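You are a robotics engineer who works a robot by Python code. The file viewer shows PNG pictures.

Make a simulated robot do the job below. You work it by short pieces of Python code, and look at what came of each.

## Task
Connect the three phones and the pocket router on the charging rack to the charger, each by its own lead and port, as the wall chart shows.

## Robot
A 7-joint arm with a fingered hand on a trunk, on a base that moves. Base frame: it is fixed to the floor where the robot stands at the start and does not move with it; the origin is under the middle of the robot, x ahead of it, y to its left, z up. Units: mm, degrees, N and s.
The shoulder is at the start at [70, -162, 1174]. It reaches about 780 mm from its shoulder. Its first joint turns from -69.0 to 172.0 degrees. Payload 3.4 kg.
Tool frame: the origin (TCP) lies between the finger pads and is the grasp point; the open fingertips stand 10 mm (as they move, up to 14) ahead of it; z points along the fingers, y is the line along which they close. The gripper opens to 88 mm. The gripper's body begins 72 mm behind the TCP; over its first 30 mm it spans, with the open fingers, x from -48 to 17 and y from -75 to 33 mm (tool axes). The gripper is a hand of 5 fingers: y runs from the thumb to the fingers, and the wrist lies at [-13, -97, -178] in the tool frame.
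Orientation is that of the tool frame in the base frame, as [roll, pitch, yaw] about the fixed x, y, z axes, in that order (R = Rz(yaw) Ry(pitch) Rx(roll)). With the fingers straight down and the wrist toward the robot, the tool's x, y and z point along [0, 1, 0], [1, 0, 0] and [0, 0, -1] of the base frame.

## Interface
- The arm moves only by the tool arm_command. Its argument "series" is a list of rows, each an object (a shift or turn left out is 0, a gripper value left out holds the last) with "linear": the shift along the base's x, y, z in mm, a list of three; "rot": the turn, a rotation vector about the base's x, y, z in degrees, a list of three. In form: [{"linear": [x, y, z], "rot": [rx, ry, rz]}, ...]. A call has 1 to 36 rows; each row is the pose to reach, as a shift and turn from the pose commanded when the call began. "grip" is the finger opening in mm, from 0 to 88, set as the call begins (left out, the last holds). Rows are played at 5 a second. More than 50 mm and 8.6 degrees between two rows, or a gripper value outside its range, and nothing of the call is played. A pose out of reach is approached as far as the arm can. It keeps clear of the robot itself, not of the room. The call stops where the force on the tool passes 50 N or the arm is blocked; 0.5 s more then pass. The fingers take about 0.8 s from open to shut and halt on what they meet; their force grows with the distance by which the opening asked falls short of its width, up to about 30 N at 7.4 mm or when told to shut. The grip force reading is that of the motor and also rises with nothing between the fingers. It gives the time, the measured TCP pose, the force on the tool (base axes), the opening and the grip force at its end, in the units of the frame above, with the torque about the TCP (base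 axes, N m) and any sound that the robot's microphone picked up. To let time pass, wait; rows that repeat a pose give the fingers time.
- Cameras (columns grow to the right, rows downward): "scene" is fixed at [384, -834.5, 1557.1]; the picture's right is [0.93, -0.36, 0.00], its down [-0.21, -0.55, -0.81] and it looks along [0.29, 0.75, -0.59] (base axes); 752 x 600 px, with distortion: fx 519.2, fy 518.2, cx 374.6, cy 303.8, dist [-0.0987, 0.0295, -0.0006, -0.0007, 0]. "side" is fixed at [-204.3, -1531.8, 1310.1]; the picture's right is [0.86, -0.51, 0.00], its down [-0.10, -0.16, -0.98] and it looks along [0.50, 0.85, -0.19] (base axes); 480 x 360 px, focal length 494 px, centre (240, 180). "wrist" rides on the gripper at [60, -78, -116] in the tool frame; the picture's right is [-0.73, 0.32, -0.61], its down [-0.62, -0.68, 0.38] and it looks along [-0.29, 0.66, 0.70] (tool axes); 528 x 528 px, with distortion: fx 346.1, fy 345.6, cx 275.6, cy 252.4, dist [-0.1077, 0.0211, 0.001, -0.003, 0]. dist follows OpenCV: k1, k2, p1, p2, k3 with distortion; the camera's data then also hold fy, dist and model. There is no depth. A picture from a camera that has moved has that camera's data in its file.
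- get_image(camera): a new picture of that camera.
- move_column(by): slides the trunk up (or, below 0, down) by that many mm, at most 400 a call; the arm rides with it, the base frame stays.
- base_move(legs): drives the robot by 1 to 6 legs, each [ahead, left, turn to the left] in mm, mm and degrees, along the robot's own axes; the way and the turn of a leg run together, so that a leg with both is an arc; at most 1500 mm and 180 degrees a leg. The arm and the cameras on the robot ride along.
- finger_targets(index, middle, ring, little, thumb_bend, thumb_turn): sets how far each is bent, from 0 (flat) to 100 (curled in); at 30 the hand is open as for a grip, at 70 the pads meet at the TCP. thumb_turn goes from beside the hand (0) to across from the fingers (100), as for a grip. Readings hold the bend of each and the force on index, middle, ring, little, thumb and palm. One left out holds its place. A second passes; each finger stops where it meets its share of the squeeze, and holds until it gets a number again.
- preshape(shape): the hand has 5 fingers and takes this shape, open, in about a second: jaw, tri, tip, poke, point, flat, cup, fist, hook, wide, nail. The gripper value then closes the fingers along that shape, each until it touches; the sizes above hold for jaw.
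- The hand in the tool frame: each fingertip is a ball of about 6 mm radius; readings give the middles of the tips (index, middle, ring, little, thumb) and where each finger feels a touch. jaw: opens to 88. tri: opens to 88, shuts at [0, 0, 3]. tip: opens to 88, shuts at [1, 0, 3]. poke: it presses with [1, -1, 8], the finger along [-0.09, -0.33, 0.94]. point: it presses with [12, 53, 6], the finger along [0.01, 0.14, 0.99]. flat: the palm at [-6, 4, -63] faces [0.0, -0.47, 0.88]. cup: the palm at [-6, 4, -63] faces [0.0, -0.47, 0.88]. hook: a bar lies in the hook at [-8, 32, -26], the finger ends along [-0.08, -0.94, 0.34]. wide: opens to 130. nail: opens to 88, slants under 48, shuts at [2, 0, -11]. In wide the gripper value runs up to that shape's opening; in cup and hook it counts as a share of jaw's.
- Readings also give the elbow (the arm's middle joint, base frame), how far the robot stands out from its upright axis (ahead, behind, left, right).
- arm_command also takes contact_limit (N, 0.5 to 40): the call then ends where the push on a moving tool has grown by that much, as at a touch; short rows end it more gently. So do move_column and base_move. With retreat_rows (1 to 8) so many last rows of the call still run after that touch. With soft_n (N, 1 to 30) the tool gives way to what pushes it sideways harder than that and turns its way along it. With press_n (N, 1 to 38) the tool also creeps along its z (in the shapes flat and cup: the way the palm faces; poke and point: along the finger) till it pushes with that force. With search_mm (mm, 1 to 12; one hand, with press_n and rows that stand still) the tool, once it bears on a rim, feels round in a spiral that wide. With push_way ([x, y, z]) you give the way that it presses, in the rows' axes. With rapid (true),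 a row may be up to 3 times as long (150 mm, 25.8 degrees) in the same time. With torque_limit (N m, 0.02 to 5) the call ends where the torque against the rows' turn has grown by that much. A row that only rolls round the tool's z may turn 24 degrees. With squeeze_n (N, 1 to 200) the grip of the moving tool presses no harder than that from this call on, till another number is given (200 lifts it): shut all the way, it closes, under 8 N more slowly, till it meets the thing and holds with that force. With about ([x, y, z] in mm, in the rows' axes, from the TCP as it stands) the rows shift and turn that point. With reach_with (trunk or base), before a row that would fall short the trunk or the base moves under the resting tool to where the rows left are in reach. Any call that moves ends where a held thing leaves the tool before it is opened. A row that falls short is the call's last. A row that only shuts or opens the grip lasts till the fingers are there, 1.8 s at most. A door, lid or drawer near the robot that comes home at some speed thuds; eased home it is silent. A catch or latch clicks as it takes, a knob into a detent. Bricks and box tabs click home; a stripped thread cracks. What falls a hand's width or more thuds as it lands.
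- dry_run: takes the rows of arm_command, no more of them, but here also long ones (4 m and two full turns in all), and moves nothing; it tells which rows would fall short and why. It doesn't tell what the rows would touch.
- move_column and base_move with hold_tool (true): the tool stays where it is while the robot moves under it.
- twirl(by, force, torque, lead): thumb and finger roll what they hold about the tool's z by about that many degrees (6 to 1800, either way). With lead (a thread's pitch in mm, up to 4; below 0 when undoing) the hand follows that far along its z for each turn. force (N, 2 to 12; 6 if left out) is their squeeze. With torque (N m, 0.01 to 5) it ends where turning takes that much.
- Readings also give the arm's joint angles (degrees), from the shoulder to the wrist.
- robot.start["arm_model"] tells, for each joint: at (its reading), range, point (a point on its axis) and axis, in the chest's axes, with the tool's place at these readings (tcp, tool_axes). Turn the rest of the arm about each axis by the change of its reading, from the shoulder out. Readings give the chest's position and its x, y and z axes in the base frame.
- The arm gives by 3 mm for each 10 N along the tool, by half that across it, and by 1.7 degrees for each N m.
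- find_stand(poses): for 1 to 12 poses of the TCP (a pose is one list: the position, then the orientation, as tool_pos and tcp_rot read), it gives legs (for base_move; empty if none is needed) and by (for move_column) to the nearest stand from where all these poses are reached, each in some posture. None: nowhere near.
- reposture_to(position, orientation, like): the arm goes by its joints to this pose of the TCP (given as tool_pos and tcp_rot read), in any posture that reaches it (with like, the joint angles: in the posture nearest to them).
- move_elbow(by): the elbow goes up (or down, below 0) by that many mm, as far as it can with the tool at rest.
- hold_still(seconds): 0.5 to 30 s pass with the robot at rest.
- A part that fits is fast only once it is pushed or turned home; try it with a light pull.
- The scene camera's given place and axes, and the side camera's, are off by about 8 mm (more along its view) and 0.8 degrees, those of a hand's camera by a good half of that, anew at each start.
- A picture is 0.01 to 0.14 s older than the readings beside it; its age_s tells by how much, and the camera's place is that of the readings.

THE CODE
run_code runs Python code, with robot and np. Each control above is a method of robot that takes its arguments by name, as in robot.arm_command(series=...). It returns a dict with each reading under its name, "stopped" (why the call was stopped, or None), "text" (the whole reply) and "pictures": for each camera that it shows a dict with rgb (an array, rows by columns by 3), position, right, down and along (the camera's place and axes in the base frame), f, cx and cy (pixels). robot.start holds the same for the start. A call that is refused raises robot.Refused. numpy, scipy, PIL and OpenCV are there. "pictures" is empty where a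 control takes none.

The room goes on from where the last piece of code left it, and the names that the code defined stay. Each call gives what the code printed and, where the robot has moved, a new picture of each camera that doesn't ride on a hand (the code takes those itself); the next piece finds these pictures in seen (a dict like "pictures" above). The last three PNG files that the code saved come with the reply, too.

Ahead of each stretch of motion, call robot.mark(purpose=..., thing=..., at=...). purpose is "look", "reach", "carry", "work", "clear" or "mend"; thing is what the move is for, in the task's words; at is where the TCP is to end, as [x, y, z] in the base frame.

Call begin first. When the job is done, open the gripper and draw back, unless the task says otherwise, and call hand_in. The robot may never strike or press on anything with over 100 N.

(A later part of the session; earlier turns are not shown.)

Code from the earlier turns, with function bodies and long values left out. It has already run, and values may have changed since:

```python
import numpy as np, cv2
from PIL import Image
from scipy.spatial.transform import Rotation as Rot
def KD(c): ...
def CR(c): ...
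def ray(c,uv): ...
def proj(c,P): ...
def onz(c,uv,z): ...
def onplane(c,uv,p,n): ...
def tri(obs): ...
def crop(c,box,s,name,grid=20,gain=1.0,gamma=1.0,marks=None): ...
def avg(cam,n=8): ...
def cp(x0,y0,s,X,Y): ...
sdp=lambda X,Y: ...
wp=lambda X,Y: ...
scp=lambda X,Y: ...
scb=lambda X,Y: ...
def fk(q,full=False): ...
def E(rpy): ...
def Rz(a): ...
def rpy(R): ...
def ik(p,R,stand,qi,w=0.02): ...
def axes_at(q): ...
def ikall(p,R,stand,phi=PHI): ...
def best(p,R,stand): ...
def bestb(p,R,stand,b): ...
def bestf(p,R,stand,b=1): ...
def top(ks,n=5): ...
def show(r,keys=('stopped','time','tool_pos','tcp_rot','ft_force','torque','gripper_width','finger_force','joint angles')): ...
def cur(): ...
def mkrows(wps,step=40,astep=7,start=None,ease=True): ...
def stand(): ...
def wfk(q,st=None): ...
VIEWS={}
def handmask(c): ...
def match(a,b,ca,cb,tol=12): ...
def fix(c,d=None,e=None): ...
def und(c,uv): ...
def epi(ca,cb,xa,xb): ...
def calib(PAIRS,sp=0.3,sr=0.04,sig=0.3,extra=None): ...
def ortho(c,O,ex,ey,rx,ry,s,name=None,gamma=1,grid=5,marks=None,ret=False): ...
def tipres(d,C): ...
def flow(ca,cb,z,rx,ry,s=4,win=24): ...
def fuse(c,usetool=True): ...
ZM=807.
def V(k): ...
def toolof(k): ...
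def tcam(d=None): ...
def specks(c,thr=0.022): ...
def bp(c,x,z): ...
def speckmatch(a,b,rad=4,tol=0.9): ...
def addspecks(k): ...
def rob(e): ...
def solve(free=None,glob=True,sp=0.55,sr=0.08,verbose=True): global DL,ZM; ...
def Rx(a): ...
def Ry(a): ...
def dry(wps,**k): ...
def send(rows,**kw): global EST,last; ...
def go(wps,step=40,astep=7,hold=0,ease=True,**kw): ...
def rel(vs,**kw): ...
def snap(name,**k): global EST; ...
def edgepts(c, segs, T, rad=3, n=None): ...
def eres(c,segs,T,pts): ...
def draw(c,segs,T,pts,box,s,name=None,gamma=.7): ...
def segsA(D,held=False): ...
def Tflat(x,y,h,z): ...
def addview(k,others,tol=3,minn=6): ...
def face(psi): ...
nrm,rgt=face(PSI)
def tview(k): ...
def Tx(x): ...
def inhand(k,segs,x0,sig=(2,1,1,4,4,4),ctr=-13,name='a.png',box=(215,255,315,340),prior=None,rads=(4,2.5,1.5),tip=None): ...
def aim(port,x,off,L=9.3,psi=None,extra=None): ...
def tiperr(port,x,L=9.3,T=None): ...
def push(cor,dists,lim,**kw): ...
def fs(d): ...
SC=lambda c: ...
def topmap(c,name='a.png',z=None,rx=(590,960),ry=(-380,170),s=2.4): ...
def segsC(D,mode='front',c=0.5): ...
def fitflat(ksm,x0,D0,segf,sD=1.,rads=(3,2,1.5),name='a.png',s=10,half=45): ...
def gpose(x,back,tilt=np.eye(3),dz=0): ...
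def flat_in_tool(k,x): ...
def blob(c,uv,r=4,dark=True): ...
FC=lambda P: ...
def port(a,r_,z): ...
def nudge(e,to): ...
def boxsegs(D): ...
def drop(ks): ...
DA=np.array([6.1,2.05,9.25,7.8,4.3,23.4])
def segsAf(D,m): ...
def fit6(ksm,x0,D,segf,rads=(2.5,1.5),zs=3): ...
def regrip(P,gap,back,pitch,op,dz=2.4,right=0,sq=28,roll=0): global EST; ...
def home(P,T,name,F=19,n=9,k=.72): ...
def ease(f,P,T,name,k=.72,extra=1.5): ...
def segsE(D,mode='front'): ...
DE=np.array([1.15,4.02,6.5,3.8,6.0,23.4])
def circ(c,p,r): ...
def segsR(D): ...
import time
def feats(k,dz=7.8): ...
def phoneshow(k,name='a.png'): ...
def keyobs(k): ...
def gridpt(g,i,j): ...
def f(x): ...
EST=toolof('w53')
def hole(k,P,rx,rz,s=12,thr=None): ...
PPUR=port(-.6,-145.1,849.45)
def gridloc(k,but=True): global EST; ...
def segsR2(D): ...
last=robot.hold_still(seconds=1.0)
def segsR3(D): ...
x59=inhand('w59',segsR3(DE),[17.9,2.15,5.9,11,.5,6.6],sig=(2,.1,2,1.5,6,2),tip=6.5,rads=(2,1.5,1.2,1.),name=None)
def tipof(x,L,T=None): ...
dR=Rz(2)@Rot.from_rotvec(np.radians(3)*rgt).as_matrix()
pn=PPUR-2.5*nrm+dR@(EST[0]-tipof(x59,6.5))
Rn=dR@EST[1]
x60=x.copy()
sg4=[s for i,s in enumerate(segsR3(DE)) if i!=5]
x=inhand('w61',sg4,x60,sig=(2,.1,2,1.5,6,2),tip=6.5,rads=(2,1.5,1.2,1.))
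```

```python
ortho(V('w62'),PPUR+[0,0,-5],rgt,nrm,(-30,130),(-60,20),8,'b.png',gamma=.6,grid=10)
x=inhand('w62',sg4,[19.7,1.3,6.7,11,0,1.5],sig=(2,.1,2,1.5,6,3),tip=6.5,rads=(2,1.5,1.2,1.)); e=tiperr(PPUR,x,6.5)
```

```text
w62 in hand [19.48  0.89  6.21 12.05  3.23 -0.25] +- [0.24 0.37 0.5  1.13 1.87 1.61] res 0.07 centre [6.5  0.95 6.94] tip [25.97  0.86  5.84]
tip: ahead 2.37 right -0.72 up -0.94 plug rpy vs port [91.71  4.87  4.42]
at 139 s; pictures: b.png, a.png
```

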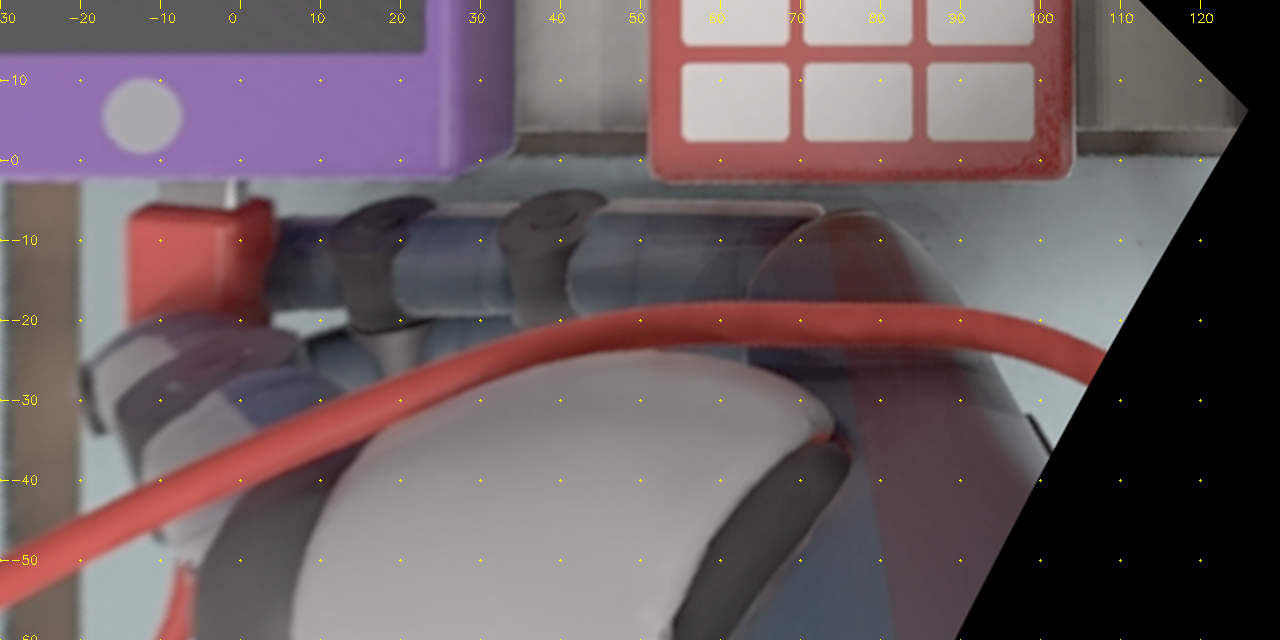

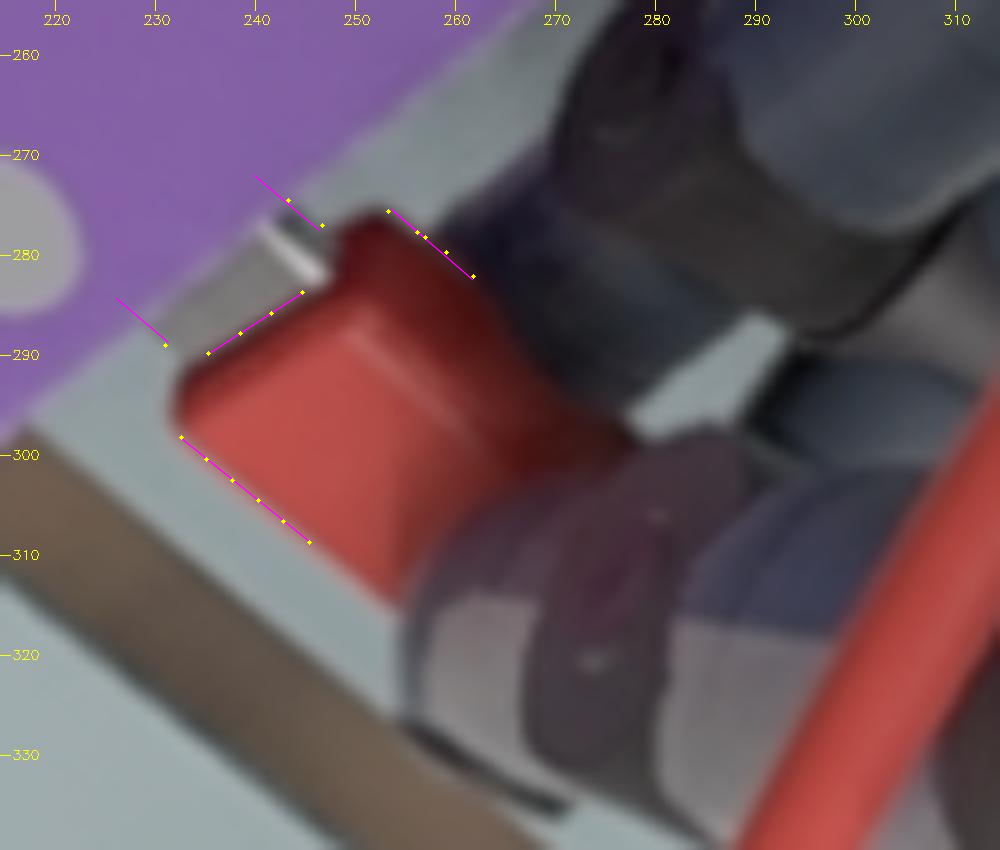

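```python
rows=[{'linear':[float(v) for v in t*(1.4*rgt+np.array([0,0,2.3]))],'rot':[0,0,-1.5*t]} for t in (.35,.7,1,1,1,1,1,1,1)]
send(rows,press_n=17,push_way=[float(v) for v in nrm])
print(last['fingertips'],last['finger forces'],last.get('touch'))
time.sleep(.3); snap('w63',n=8); gridloc('w63')
Image.fromarray(np.hstack([phoneshow('w62'),phoneshow('w63')])).save('b.png')
ortho(V('w63'),PPUR+[0,0,-5],rgt,nrm,(-30,130),(-60,20),8,'a.png',gamma=.6,grid=10);
```

```text
stopped: None | time: 141.4 | tool_pos: [882.8, 91.0, 850.4] | tcp_rot: [-100.5, -3.7, 1.7] | ft_force: [-16.6, 0.0, -5.1] | torque: [-0.05, 0.14, 0.17] | gripper_width: 0.1 | finger_force: 20.1 | joint angles: [-22.1, 52.3, -30.3, 55.6, -139.7, -18.7, 19.7]
    mean force : [-14.3, 0.23, -5.44]
    touch : [[9.1, 5.4, 3.0], [-5.0, 2.9, 7.7], None, None, [2.6, -3.2, 3.0]]
    heard : snap
[[9.1, 6.8, 4.1], [-7.4, 3.6, 3.8], [-21.0, -2.9, -55.3], [-31.1, -4.2, -58.8], [3.2, -6.2, 2.0]] [14.5, 27.0, 0.1, 0.0, 20.4, 0.0] [[9.1, 5.4, 3.0], [-5.0, 2.9, 7.7], None, None, [2.6, -3.2, 3.0]]
speck links {'w3': 8, 'w33': 6, 'w52': 10, 'w53': 13, 'w54': 14, 'w55': 12, 'w56': 12, 'w57': 10, 'w58': 9, 'w59': 10, 'w60': 8, 'w61': 15, 'w62': 14}
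w63 [ 0.46 -0.35 -1.08  0.07  0.02 -0.11] +- [0.15 0.13 0.16] tool [883.53  90.93 850.44] [-100.46   -3.76    1.57]
w63 grid 12 [ 0.38 -0.25 -0.79 -0.03 -0.01 -0.12] tool [ -21.23 -139.55  850.52] [-100.56   -3.79    1.57]
at 141 s; pictures: scene, side, b.png, a.png
```

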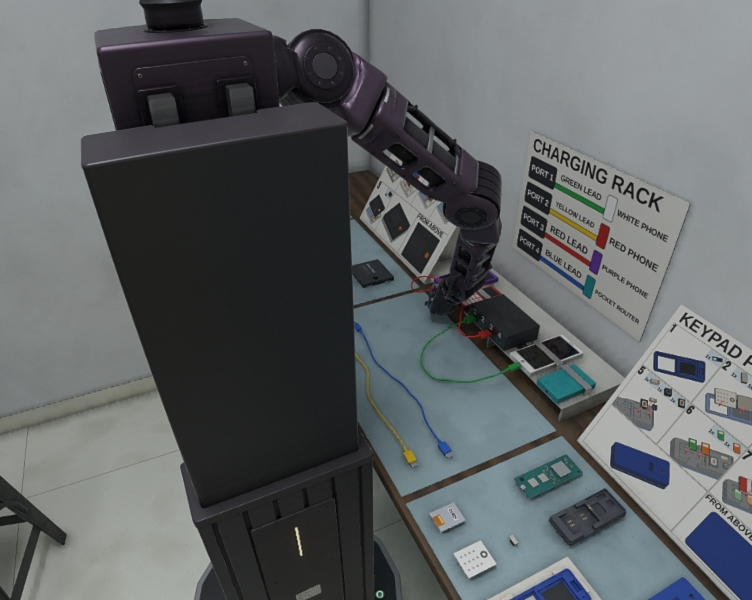

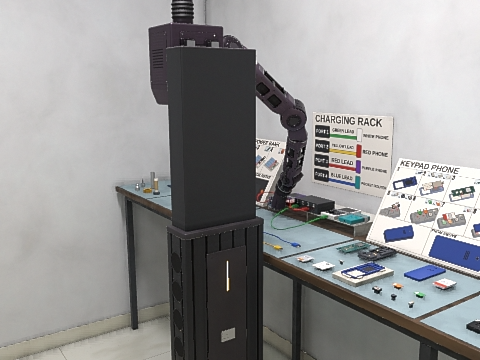

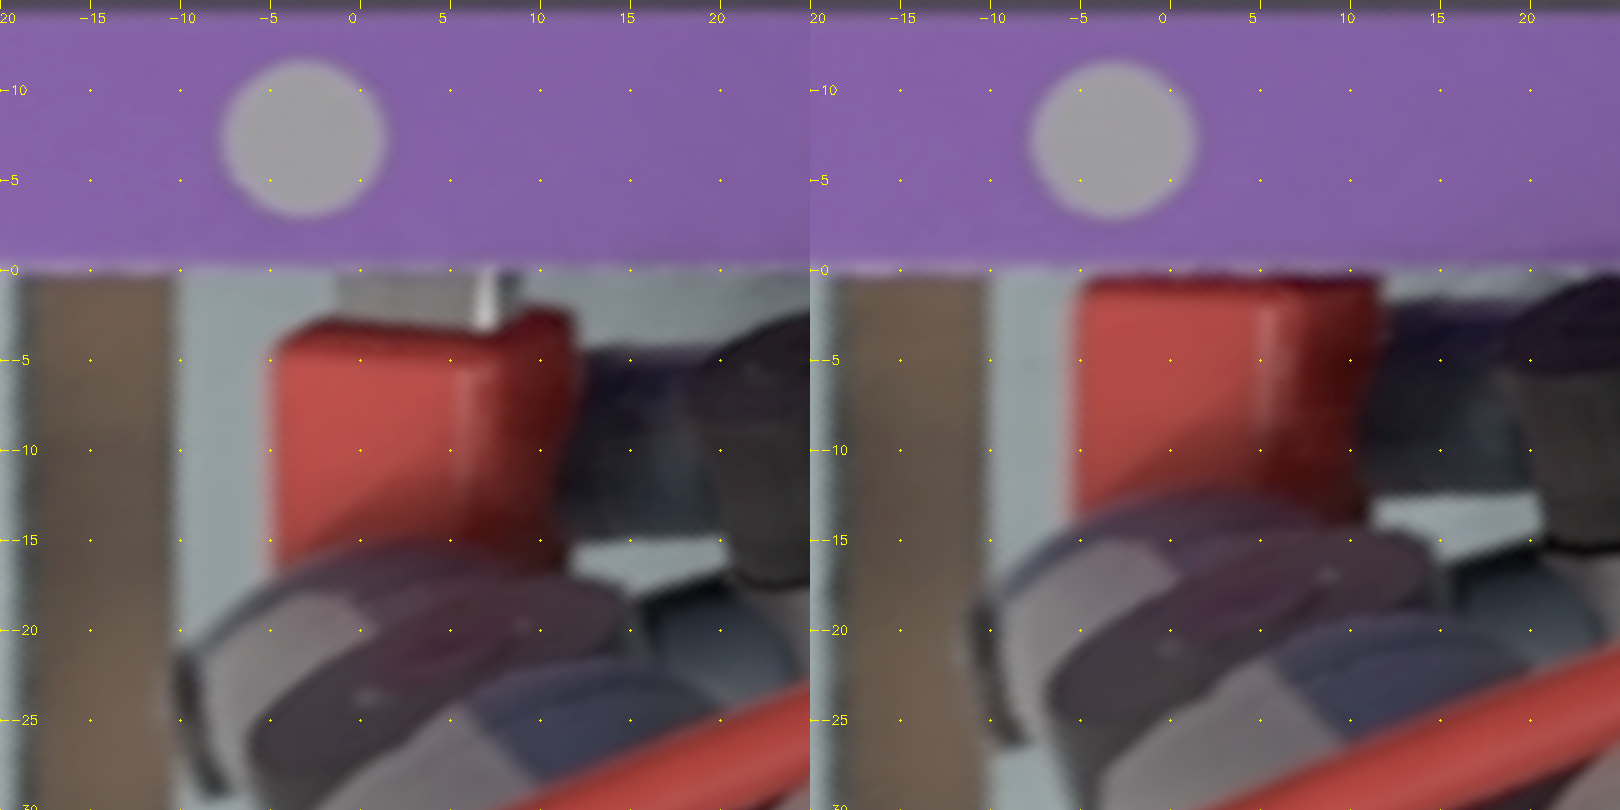

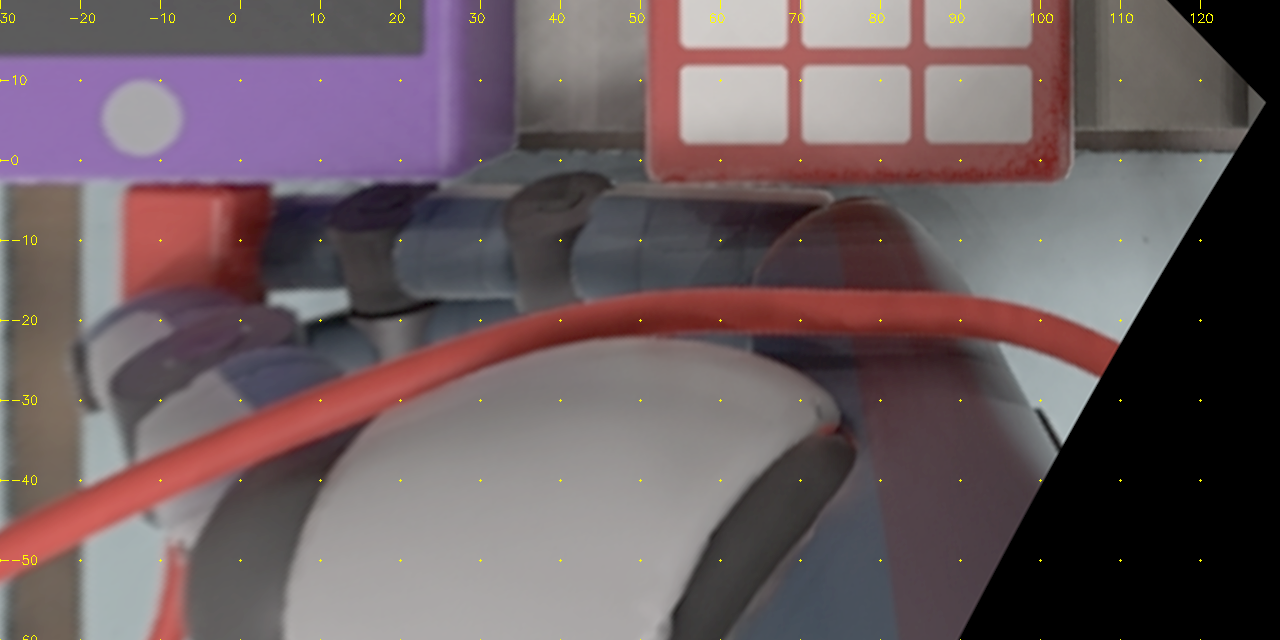

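```python
c=V('w63'); im=c['rgb'].astype(float); red=(im[...,0]>1.5*im[...,1])&(im[...,0]>1.5*im[...,2])&(im[...,0]>45)
dt=cv2.distanceTransform(cv2.resize(red.astype(np.uint8),None,fx=4,fy=4,interpolation=cv2.INTER_NEAREST),cv2.DIST_L2,5)/4
crop(c,(0,0,528,528),2,'a.png',gamma=.7)
S=avg('scene',6); cs=SC(S)
pts=[]
for u in [(520,135),(480,150),(440,175),(400,205),(360,245),(335,280),(312,320),(290,360),(275,400),(285,436),(310,428),(327,390),(315,358)]:
    x0,y0=u[0]*4,u[1]*4; w=dt[max(0,y0-48):y0+48,x0-48:min(x0+48,2111)]; j,i=np.unravel_index(w.argmax(),w.shape); uu=np.array([x0-48+i,max(0,y0-48)+j])/4
    o,d=ray(c,uu); cosa=d@c['along']; dist=3.6*346/(2*w.max())/cosa**1.2
    P=o+d*dist; pts.append(P); print(uu,round(2*w.max(),1),FC(P))
crop(cs,(390,250,530,350),9,'c.png',gamma=.6,marks=[proj(cs,p) for p in pts])
```

```text
[527.5  146.75] 14.3 [-25.38 -36.37 844.87]
[487.25 160.  ] 15.1 [-15.63 -46.66 857.31]
[451.75 178.75] 16.7 [ -7.3  -54.66 872.43]
[406.25 210.75] 15.4 [ -6.34 -67.02 874.31]
[371.   236.75] 15.9 [ -2.68 -74.66 882.99]
[323.25 290.75] 14.2 [ -6.11 -93.12 885.8 ]
[311.5 309. ] 14.2 [ -6.94 -97.48 889.14]
[285.5 357. ] 14.2 [ -10.26 -108.49  897.49]
[273.   411.75] 10.4 [ -34.75 -145.95  888.93]
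[282.5 427. ] 10.9 [ -38.06 -142.47  893.93]
[298.  428.5] 7.4 [ -76.1  -184.19  864.39]
[328.25 389.  ] 9.5 [ -50.65 -136.76  872.44]
[324.5 361.5] 7.3 [ -63.14 -157.53  841.29]
at 141 s; pictures: a.png, c.png
```

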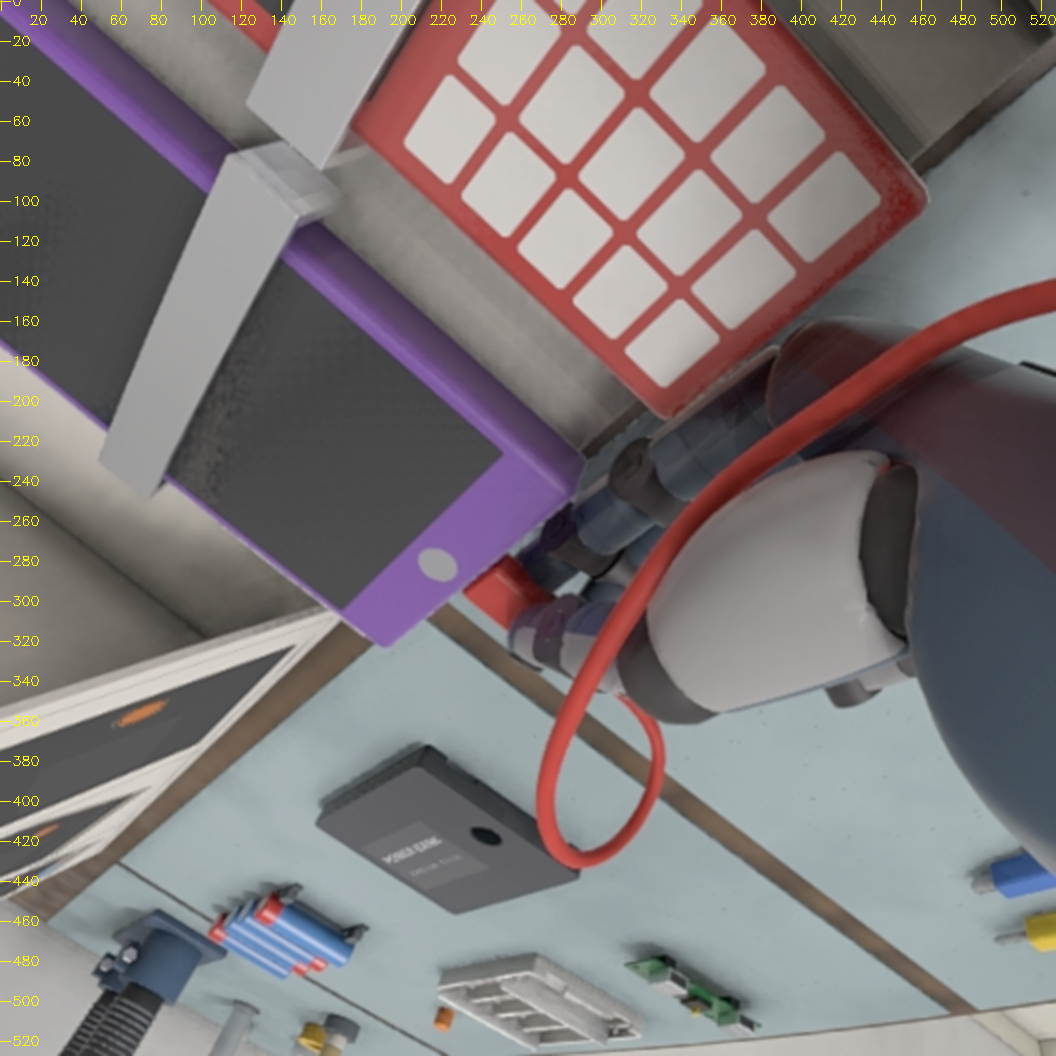

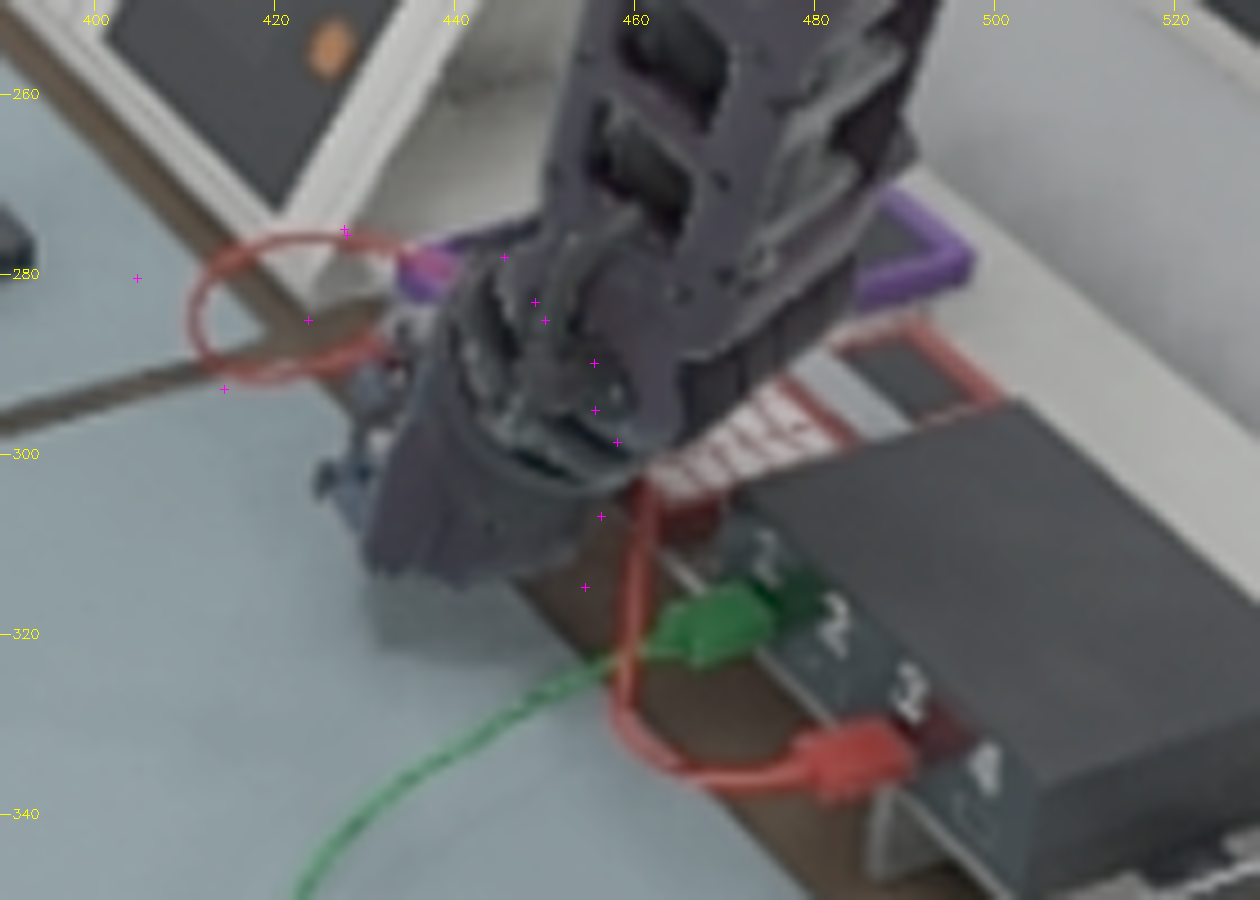

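```python
robot.mark(purpose='clear',thing='red lead, small plug',at=[float(v) for v in EST[0]-70*nrm+40*rgt+[0,0,12]])
rel([-3*nrm-[0,0,.8],-6.5*nrm-[0,0,1.6]])
rel([-1.5*nrm,-3*nrm,-3.5*nrm+4*rgt],grip=20)
snap('w64',n=6); gridloc('w64'); print(last['fingertips'],last['finger forces'])
Image.fromarray(np.hstack([phoneshow('w63'),phoneshow('w64')])).save('b.png')
p0,R0=EST
wps=[(p0+18*rgt-4*nrm,R0),(p0+36*rgt-22*nrm+[0,0,4],R0),(p0+40*rgt-70*nrm+[0,0,12],R0)]
print(dry(wps)['text'])
```

```text
stopped: None | time: 142.3 | tool_pos: [882.9, 90.0, 847.8] | tcp_rot: [-100.4, -4.0, 1.3] | ft_force: [-6.0, 0.1, -2.7] | torque: [-0.05, 0.07, 0.07] | gripper_width: 0.1 | finger_force: 19.1 | joint angles: [-22.9, 51.7, -28.6, 56.4, -139.1, -17.8, 17.9]
    touch : [[9.4, 5.0, 2.9], [-3.2, 3.9, 8.3], None, None, [3.7, -2.8, 3.3]]
stopped: None | time: 143.4 | tool_pos: [882.8, 83.9, 848.4] | tcp_rot: [-100.4, -4.2, 1.0] | ft_force: [0.2, 1.2, 0.4] | torque: [0.0, -0.03, 0.0] | gripper_width: 21.6 | finger_force: 0.1 | joint angles: [-24.8, 51.2, -26.2, 58.0, -138.2, -16.9, 15.8]
speck links {'w3': 6, 'w52': 12, 'w53': 13, 'w54': 12, 'w55': 12, 'w56': 12, 'w57': 11, 'w58': 10, 'w59': 10, 'w60': 13, 'w61': 17, 'w62': 15, 'w63': 15}
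w64 [-0.55 -1.32 -0.72  0.06  0.03 -0.06] +- [0.07 0.07 0.11] tool [882.32  86.22 850.38] [-100.35   -4.23    0.9 ]
w64 grid 12 [-0.56 -1.13 -0.44 -0.03  0.03 -0.06] tool [ -22.71 -135.    850.49] [-100.44   -4.23    0.9 ]
[[6.9, 17.0, 3.3], [-6.6, 15.9, 3.1], [-20.9, -6.2, -46.2], [-31.1, -6.6, -52.5], [0.2, -16.6, 2.5]] [0.1, 0.1, 0.0, 0.1, 0.0, 0.0]
4 rows: every row is in reach
every row is in reach
fingertips at the last pose, as now bent (base frame): [[823.0, 40.0, 844.0], [809.0, 40.0, 844.0], [794.0, -5.0, 874.0], [784.0, -11.0, 875.0], [814.0, 45.0, 877.0]]
at 143 s; pictures: scene, side, b.png
```

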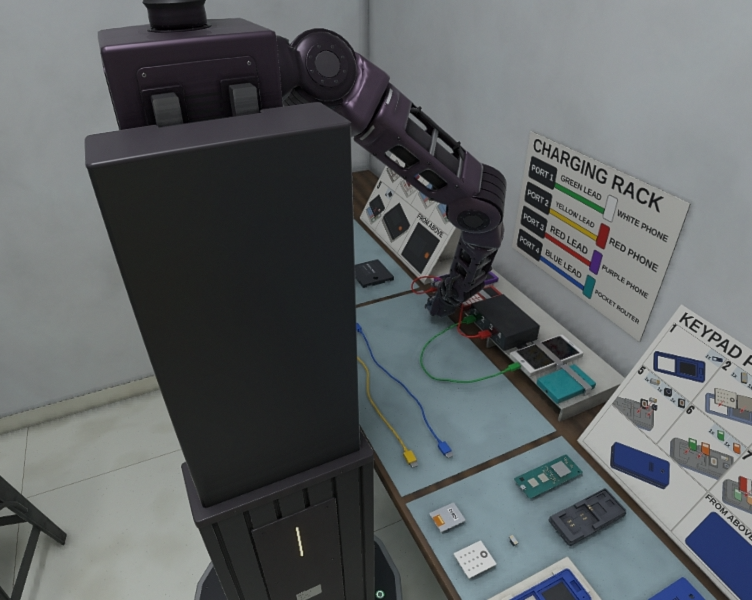

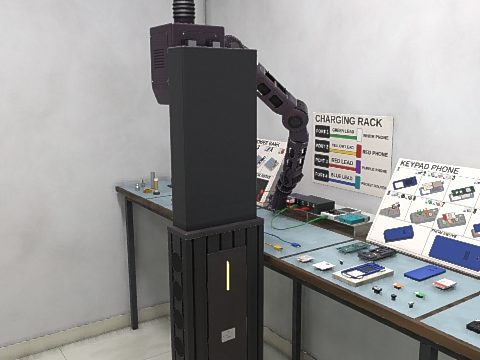

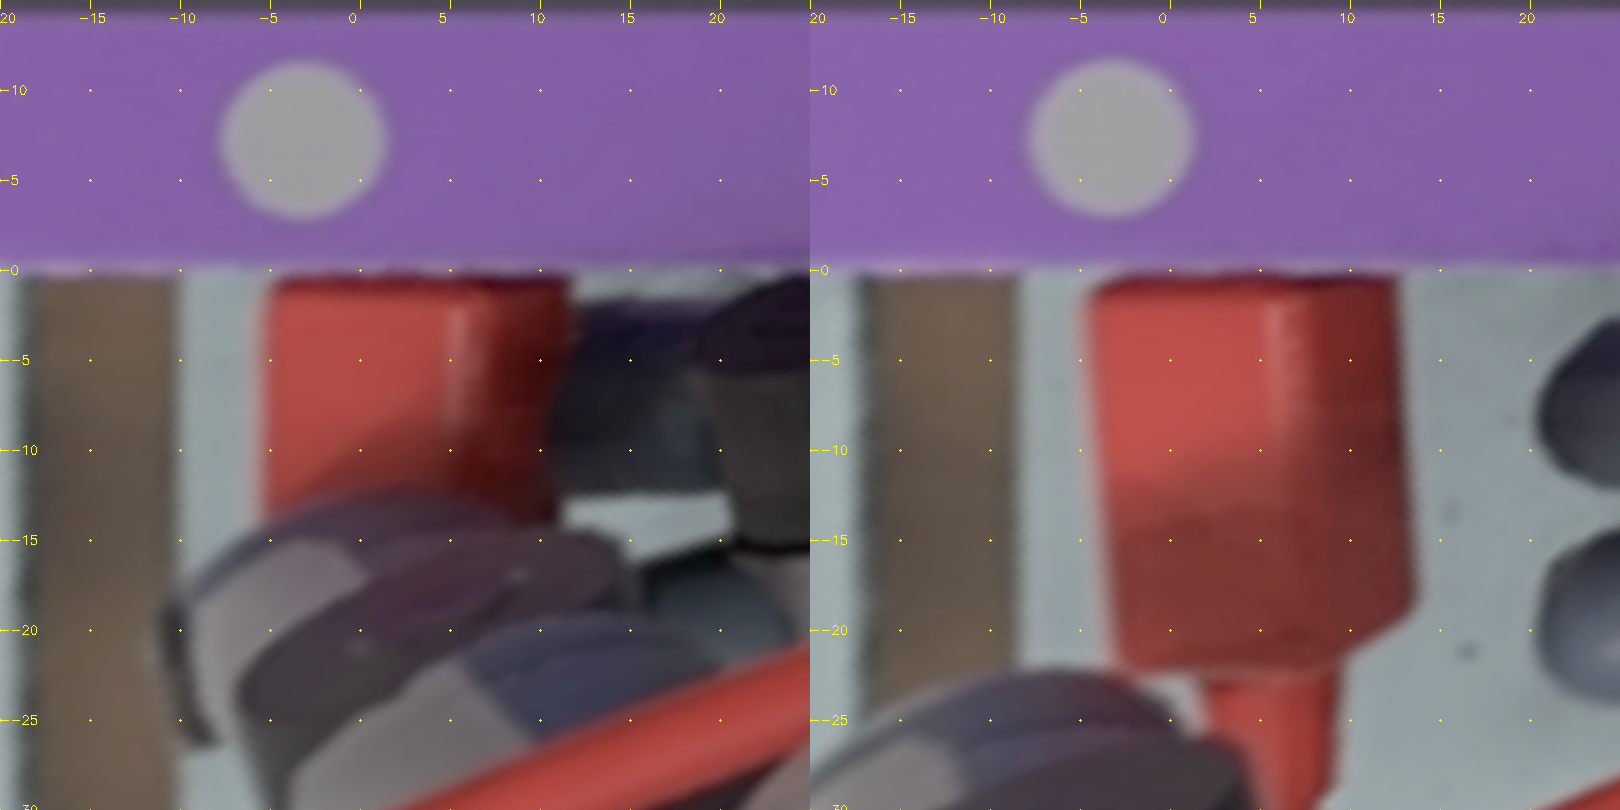

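```python
go(wps,step=25,contact_limit=3)
snap('w65',n=6)
crop(V('w65'),(0,0,528,528),2,'a.png',gamma=.7)
S=avg('scene',6); crop(S,(360,240,540,400),7,'c.png',gamma=.6)
```

```text
stopped: None | time: 147.7 | tool_pos: [815.9, 40.9, 863.0] | tcp_rot: [-100.4, -4.2, 0.9] | ft_force: [0.0, 0.0, -0.5] | torque: [0.0, 0.0, -0.01] | gripper_width: 20.8 | finger_force: 0.0 | joint angles: [-42.8, 38.1, -1.8, 79.0, -135.4, -4.9, -6.2]
speck links {'w2': 8, 'w3': 15, 'w5': 15, 'w6': 6, 'w8': 36, 'w9': 20, 'w10': 13, 'w15': 14, 'w28': 12, 'w29': 11, 'w32': 36, 'w37': 19, 'w38': 15, 'w39': 7, 'w40': 6, 'w42': 7, 'w52': 9, 'w54': 6, 'w56': 9, 'w58': 11, 'w59': 12, 'w60': 8}
w65 [-0.48  0.3   0.7  -0.05 -0.02 -0.09] +- [0.05 0.06 0.07] tool [815.4   41.34 863.77] [-100.47   -4.28    0.92]
at 148 s; pictures: scene, side, a.png, c.png
```

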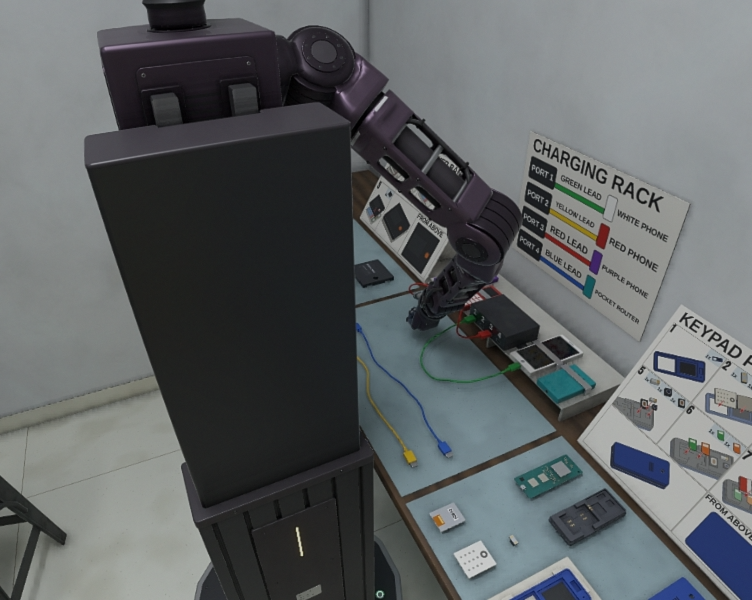

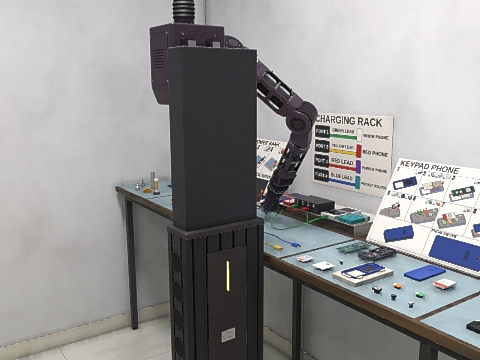

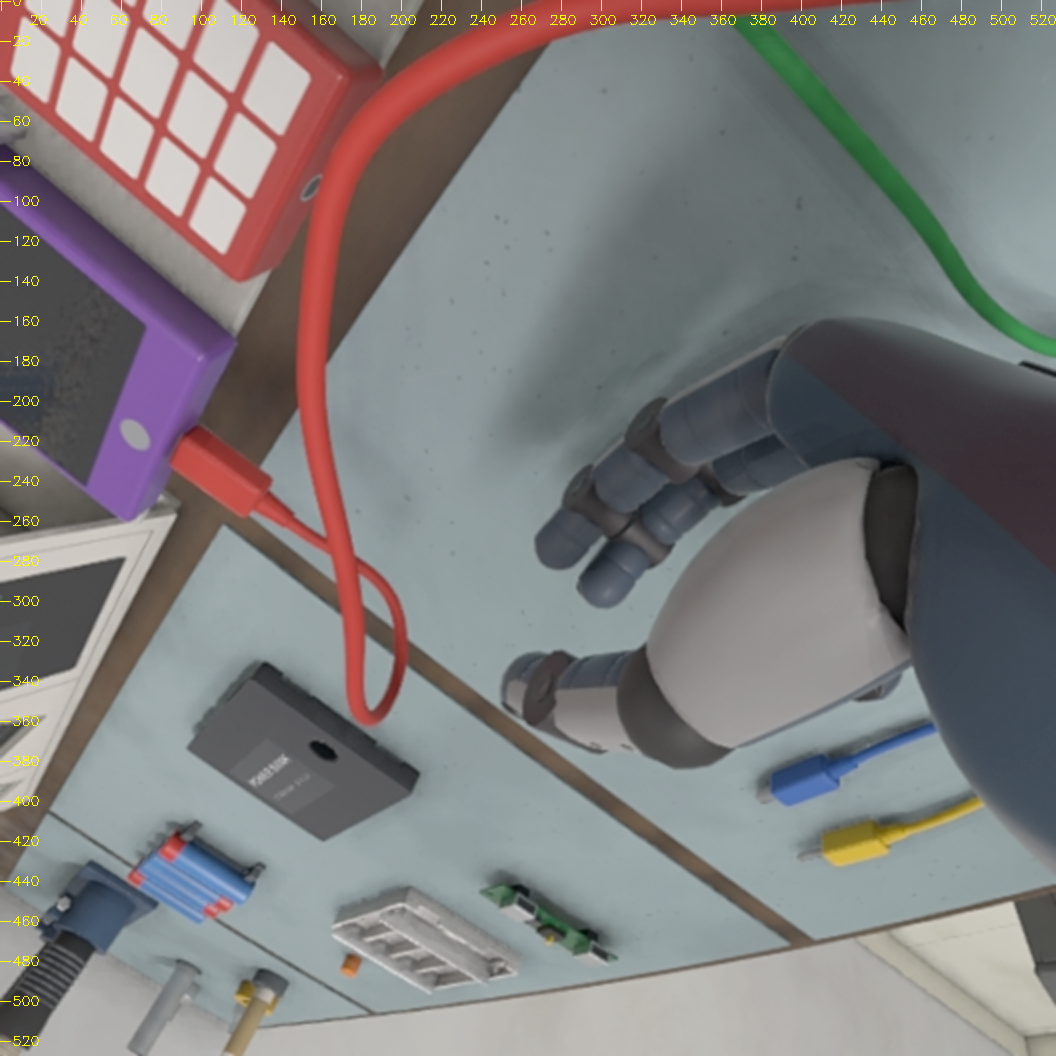

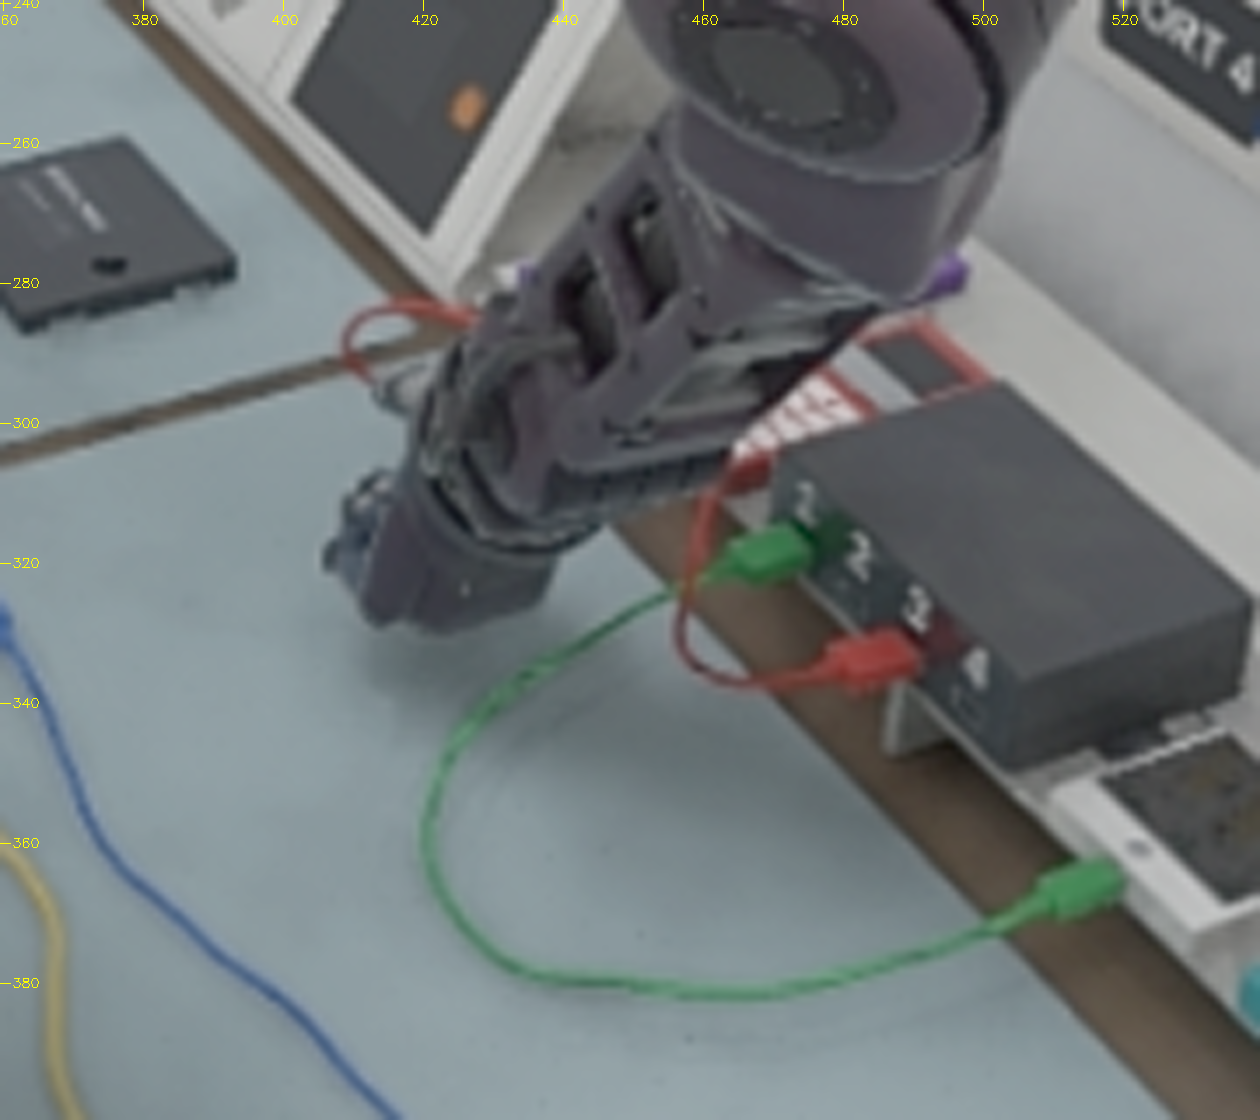

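```python
st=stand()
for P in [(684,55,812),(684,55,890),(650,-50,890),(640,-130,890),(680,-220,890),(750,-280,880)]:
    print(P)
    for yaw in (-180,-135,-90,-45,0,45,95,135):
        m=bestf(np.array(P,float),E([180,0,yaw]),st)
        print('   ',yaw,round(m[0],1),None if m[1] is None else np.round(m[1]))
```

```text
(684, 55, 812)
    -180 25.2 [  7.  59. -85.  90. 139.  41. -54.]
    -135 40.0 [  25.   61. -107.   79.   80.   21.  -22.]
    -90 40.0 [  31.   57. -104.   66.  -15.   31.   35.]
    -45 31.6 [  41.   48. -111.   59.  -47.   49.   31.]
    0 23.5 [  47.   41. -119.   64.  -75.   57.   23.]
    45 18.2 [  50.   37. -128.   76. -106.   63.   18.]
    95 9.5 [  50.   35. -137.   89. -144.   70.   10.]
    135 11.8 [-28.  21. -10.  93. 152.  52. -93.]
(684, 55, 890)
    -180 18.6 [  43.   67. -128.  110.  145.   55.  -47.]
    -135 33.9 [  35.   74. -111.  100.  100.   17.  -44.]
    -90 40.0 [ 33.  71. -97.  89. -38.  27.  57.]
    -45 30.7 [  49.   62. -109.   83.  -61.   50.   47.]
    0 21.0 [  61.   52. -125.   87.  -79.   60.   34.]
    45 12.4 [  64.   45. -133.   97. -107.   69.   26.]
    95 2.2 [  63.   42. -143.  109. -143.   79.   14.]
    135 4.3 [-34.  29. -10. 114. 160.  66. -96.]
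(650, -50, 890)
    -180 18.0 [ -9.  67. -84. 116. 132.  62. -58.]
    -135 24.1 [  28.   72. -123.  110.  109.   37.  -61.]
    -90 29.4 [  27.   75. -107.  105.  -17.    8.   31.]
    -45 30.9 [  41.   68. -113.  103.  -78.   34.   63.]
    0 24.3 [  48.   58. -119.  106. -101.   57.   56.]
    45 9.3 [  54.   45. -133.  112. -121.   72.   48.]
    95 -5.5 [  55.   30. -152.  118. -146.   87.   39.]
    135 14.7 [-49.  29. -19. 119. 143.  66. -80.]
(640, -130, 890)
    -180 20.5 [-39.  60. -61. 114. 118.  60. -60.]
    -135 24.0 [   7.   71. -114.  110.  103.   46.  -65.]
    -90 25.1 [  26.   73. -121.  109.   77.   12.  -68.]
    -45 23.2 [  34.   70. -118.  111.  -97.   24.   77.]
    0 19.4 [  42.   58. -125.  115. -117.   51.   71.]
    45 8.7 [  46.   41. -138.  118. -132.   72.   64.]
    95 1.9 [-54.   9. -12. 119. 139.  79. -62.]
    135 10.6 [-54.  36. -33. 117. 131.  70. -59.]
(680, -220, 890)
    -180 16.2 [-50.  59. -63. 102. 101.  63. -42.]
    -135 32.2 [-34.  69. -80.  99.  81.  47. -53.]
    -90 32.4 [  -5.   75. -103.  102.   59.   23.  -61.]
    -45 25.4 [  18.   74. -118.  109. -103.   12.   72.]
    0 18.3 [  26.   65. -123.  116. -134.   45.   76.]
    45 7.9 [  32.   48. -139.  119. -150.   73.   70.]
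    95 2.0 [-64.  27. -23. 115. 141.  77. -35.]
    135 6.6 [-59.  45. -44. 109. 122.  73. -35.]
(750, -280, 880)
    -180 13.1 [-53.  57. -65.  82.  89.  66. -21.]
    -135 23.6 [-42.  64. -77.  77.  65.  57. -33.]
    -90 40.0 [ -16.   72. -102.   82.   46.   39.  -49.]
    -45 39.9 [  -6.   75. -101.   94.  -34.   12.   -6.]
    0 28.5 [ -21.   72.  -78.  106. -135.   41.   54.]
    45 1.3 [  22.   54. -142.  110. -163.   63.   72.]
    95 5.6 [-60.  48. -43. 104. 146.  75.  -4.]
    135 8.6 [-57.  52. -56.  93. 118.  72. -12.]
at 148 s; pictures: none, as the robot has not moved
```

```python
def seenin(P,m=25):
    ks=[]
    for k in VIEWS:
        c=V(k); q=CR(c)@(np.array(P)-c['position']); u=proj(c,P)
        if q[2]>0 and abs(q[0]/q[2])<.9 and abs(q[1]/q[2])<.9 and (m<u).all() and (u<528-m).all(): ks.append(k)
    return ks
def sheet(P,ks,rx=(-30,30),ry=(-22,22),s=4,n=7,name='a.png',ex=(0,-1,0),ey=(1,0,0)):
    ims=[]
    for k in ks:
        a=ortho(V(k),P,ex,ey,rx,ry,s,gamma=.7,grid=10); cv2.putText(a,k,(60,50),0,.7,(0,255,255),2); ims.append(a)
    while len(ims)%n: ims.append(ims[0]*0)
    Image.fromarray(np.vstack([np.hstack(ims[i:i+n]) for i in range(0,len(ims),n)])).save(name)
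P=np.array([709,-315,ZM+6]); ks=seenin(P); print(ks); sheet(P,ks)
P=np.array([684,70,ZM+6]); ks=seenin(P); print(ks); sheet(P,ks,name='b.png')
```

```text
['w0', 'w8', 'w9', 'w10', 'w11', 'w12', 'w13', 'w14', 'w15', 'w16', 'w17', 'w18', 'w19', 'w20', 'w21', 'w22', 'w23', 'w24', 'w25', 'w26', 'w27', 'w28', 'w29', 'w30', 'w31', 'w35', 'w36', 'w39', 'w40', 'w41', 'w42', 'w43p', 'w43u', 'w44', 'w45', 'w46', 'w47', 'w48', 'w49', 'w50']
['w0', 'w1', 'w2', 'w33', 'w34', 'w65']
at 148 s; pictures: a.png, b.png
```

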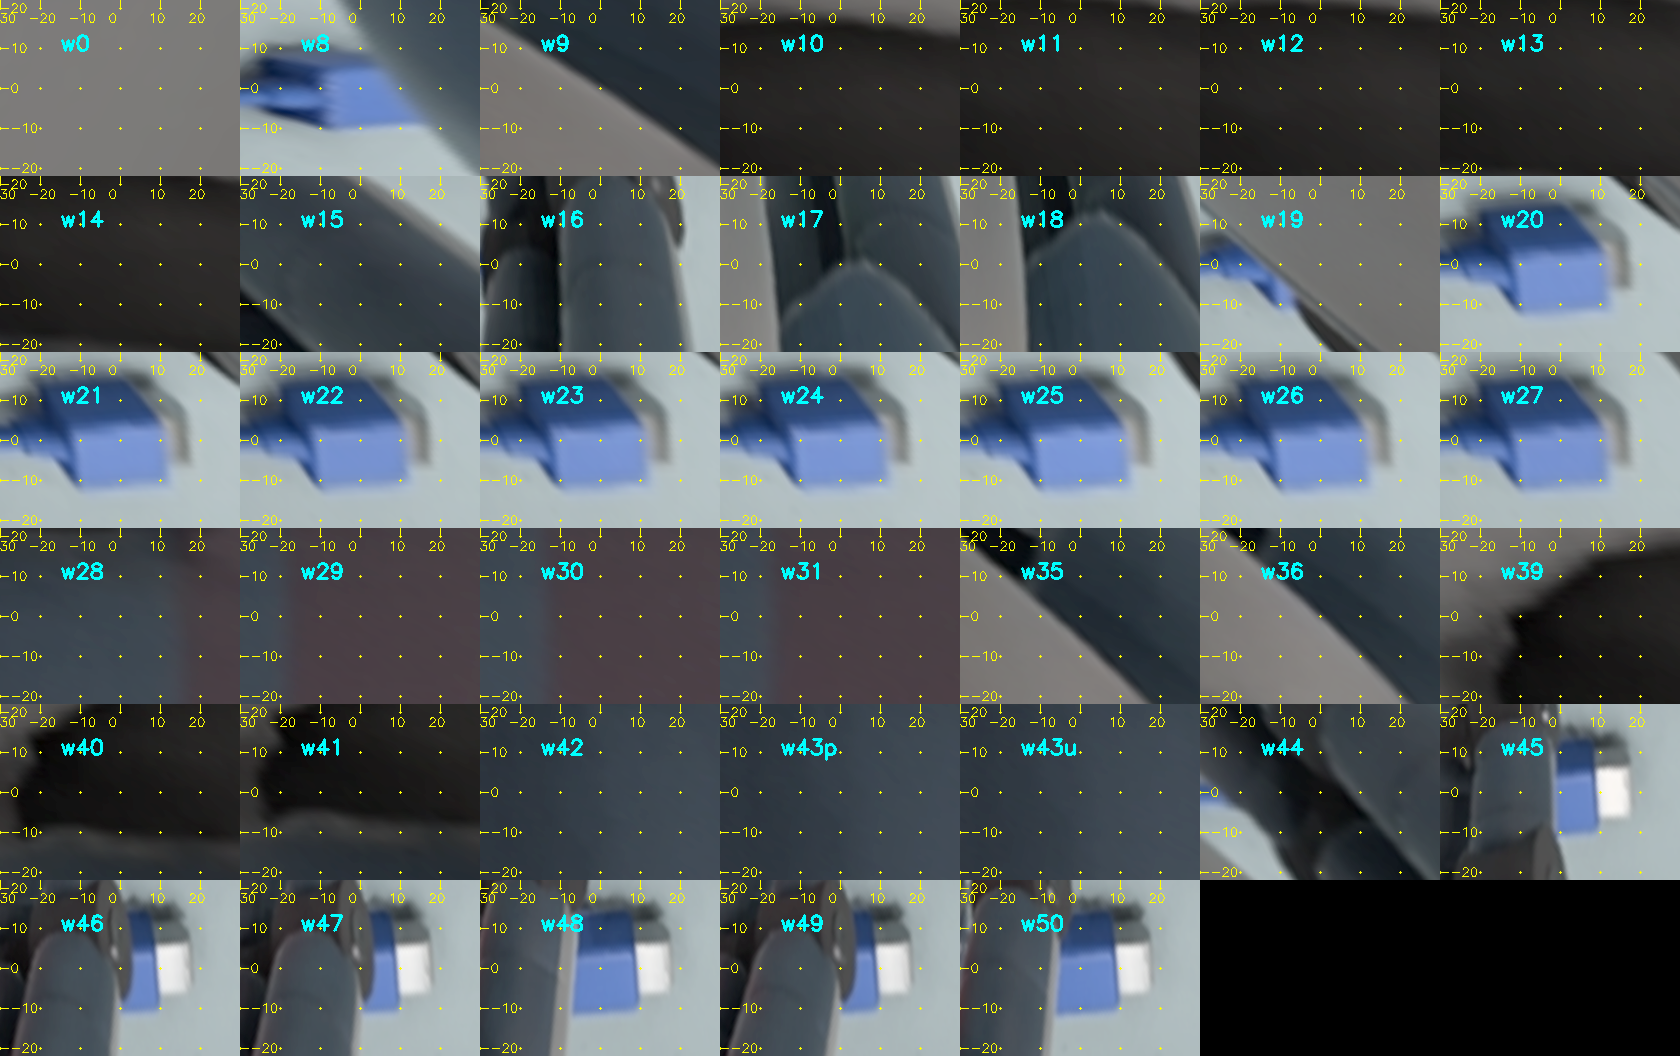

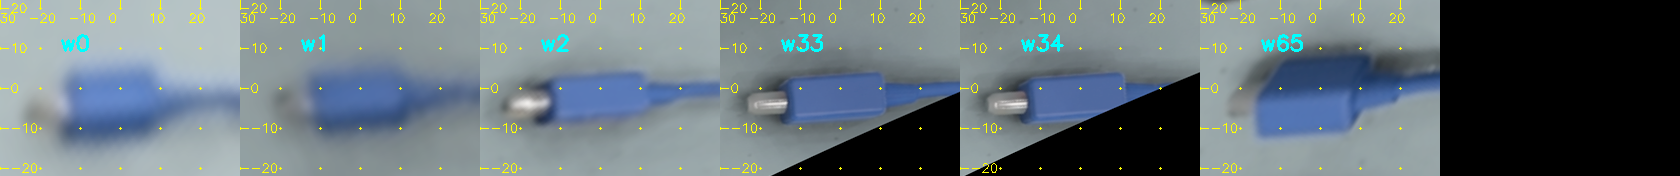

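```python
def segsAb(D,m):
    w,t,L,W,T,LB=D; r=.35
    return segsA(D,False)[:4]+[((-2,W-r,-T+r),(-15,W-r,-T+r)),((-2,-W+r,T-r),(-13,-W+r,T-r))]
xb=fitflat([('w48','f'),('w50','f')],[708.5,-324.5,-88],DA,segsAb,sD=.05,half=30)
TA=Rx(-2)@Ry(1.5)
pg,Rg=gpose(xb,13,TA); print(pg,rpy(Rg))
p0,R0=EST
wps=[([775,20,885],E([180,0,-2])@Rx(55)),([740,-90,895],E([180,0,-22])@Rx(15)),([712,-255,868],E([180,0,-75])),(pg+[0,0,22],Rg),(pg+[0,0,4.5],Rg)]
print(dry(wps)['text'])
```

```text
flat fit [ 709.09 -324.29  -85.12    6.07    2.05    9.26    7.76    4.23   23.4 ] 0.12
[ 707.99 -311.33  812.6 ] [178.    -1.5  -85.06]
21 rows: every row is in reach
every row is in reach
fingertips at the last pose, as now bent (base frame): [[692.0, -321.0, 812.0], [691.0, -307.0, 812.0], [713.0, -289.0, 860.0], [714.0, -280.0, 865.0], [723.0, -311.0, 811.0]]
at 148 s; pictures: scene, side, a.png
```

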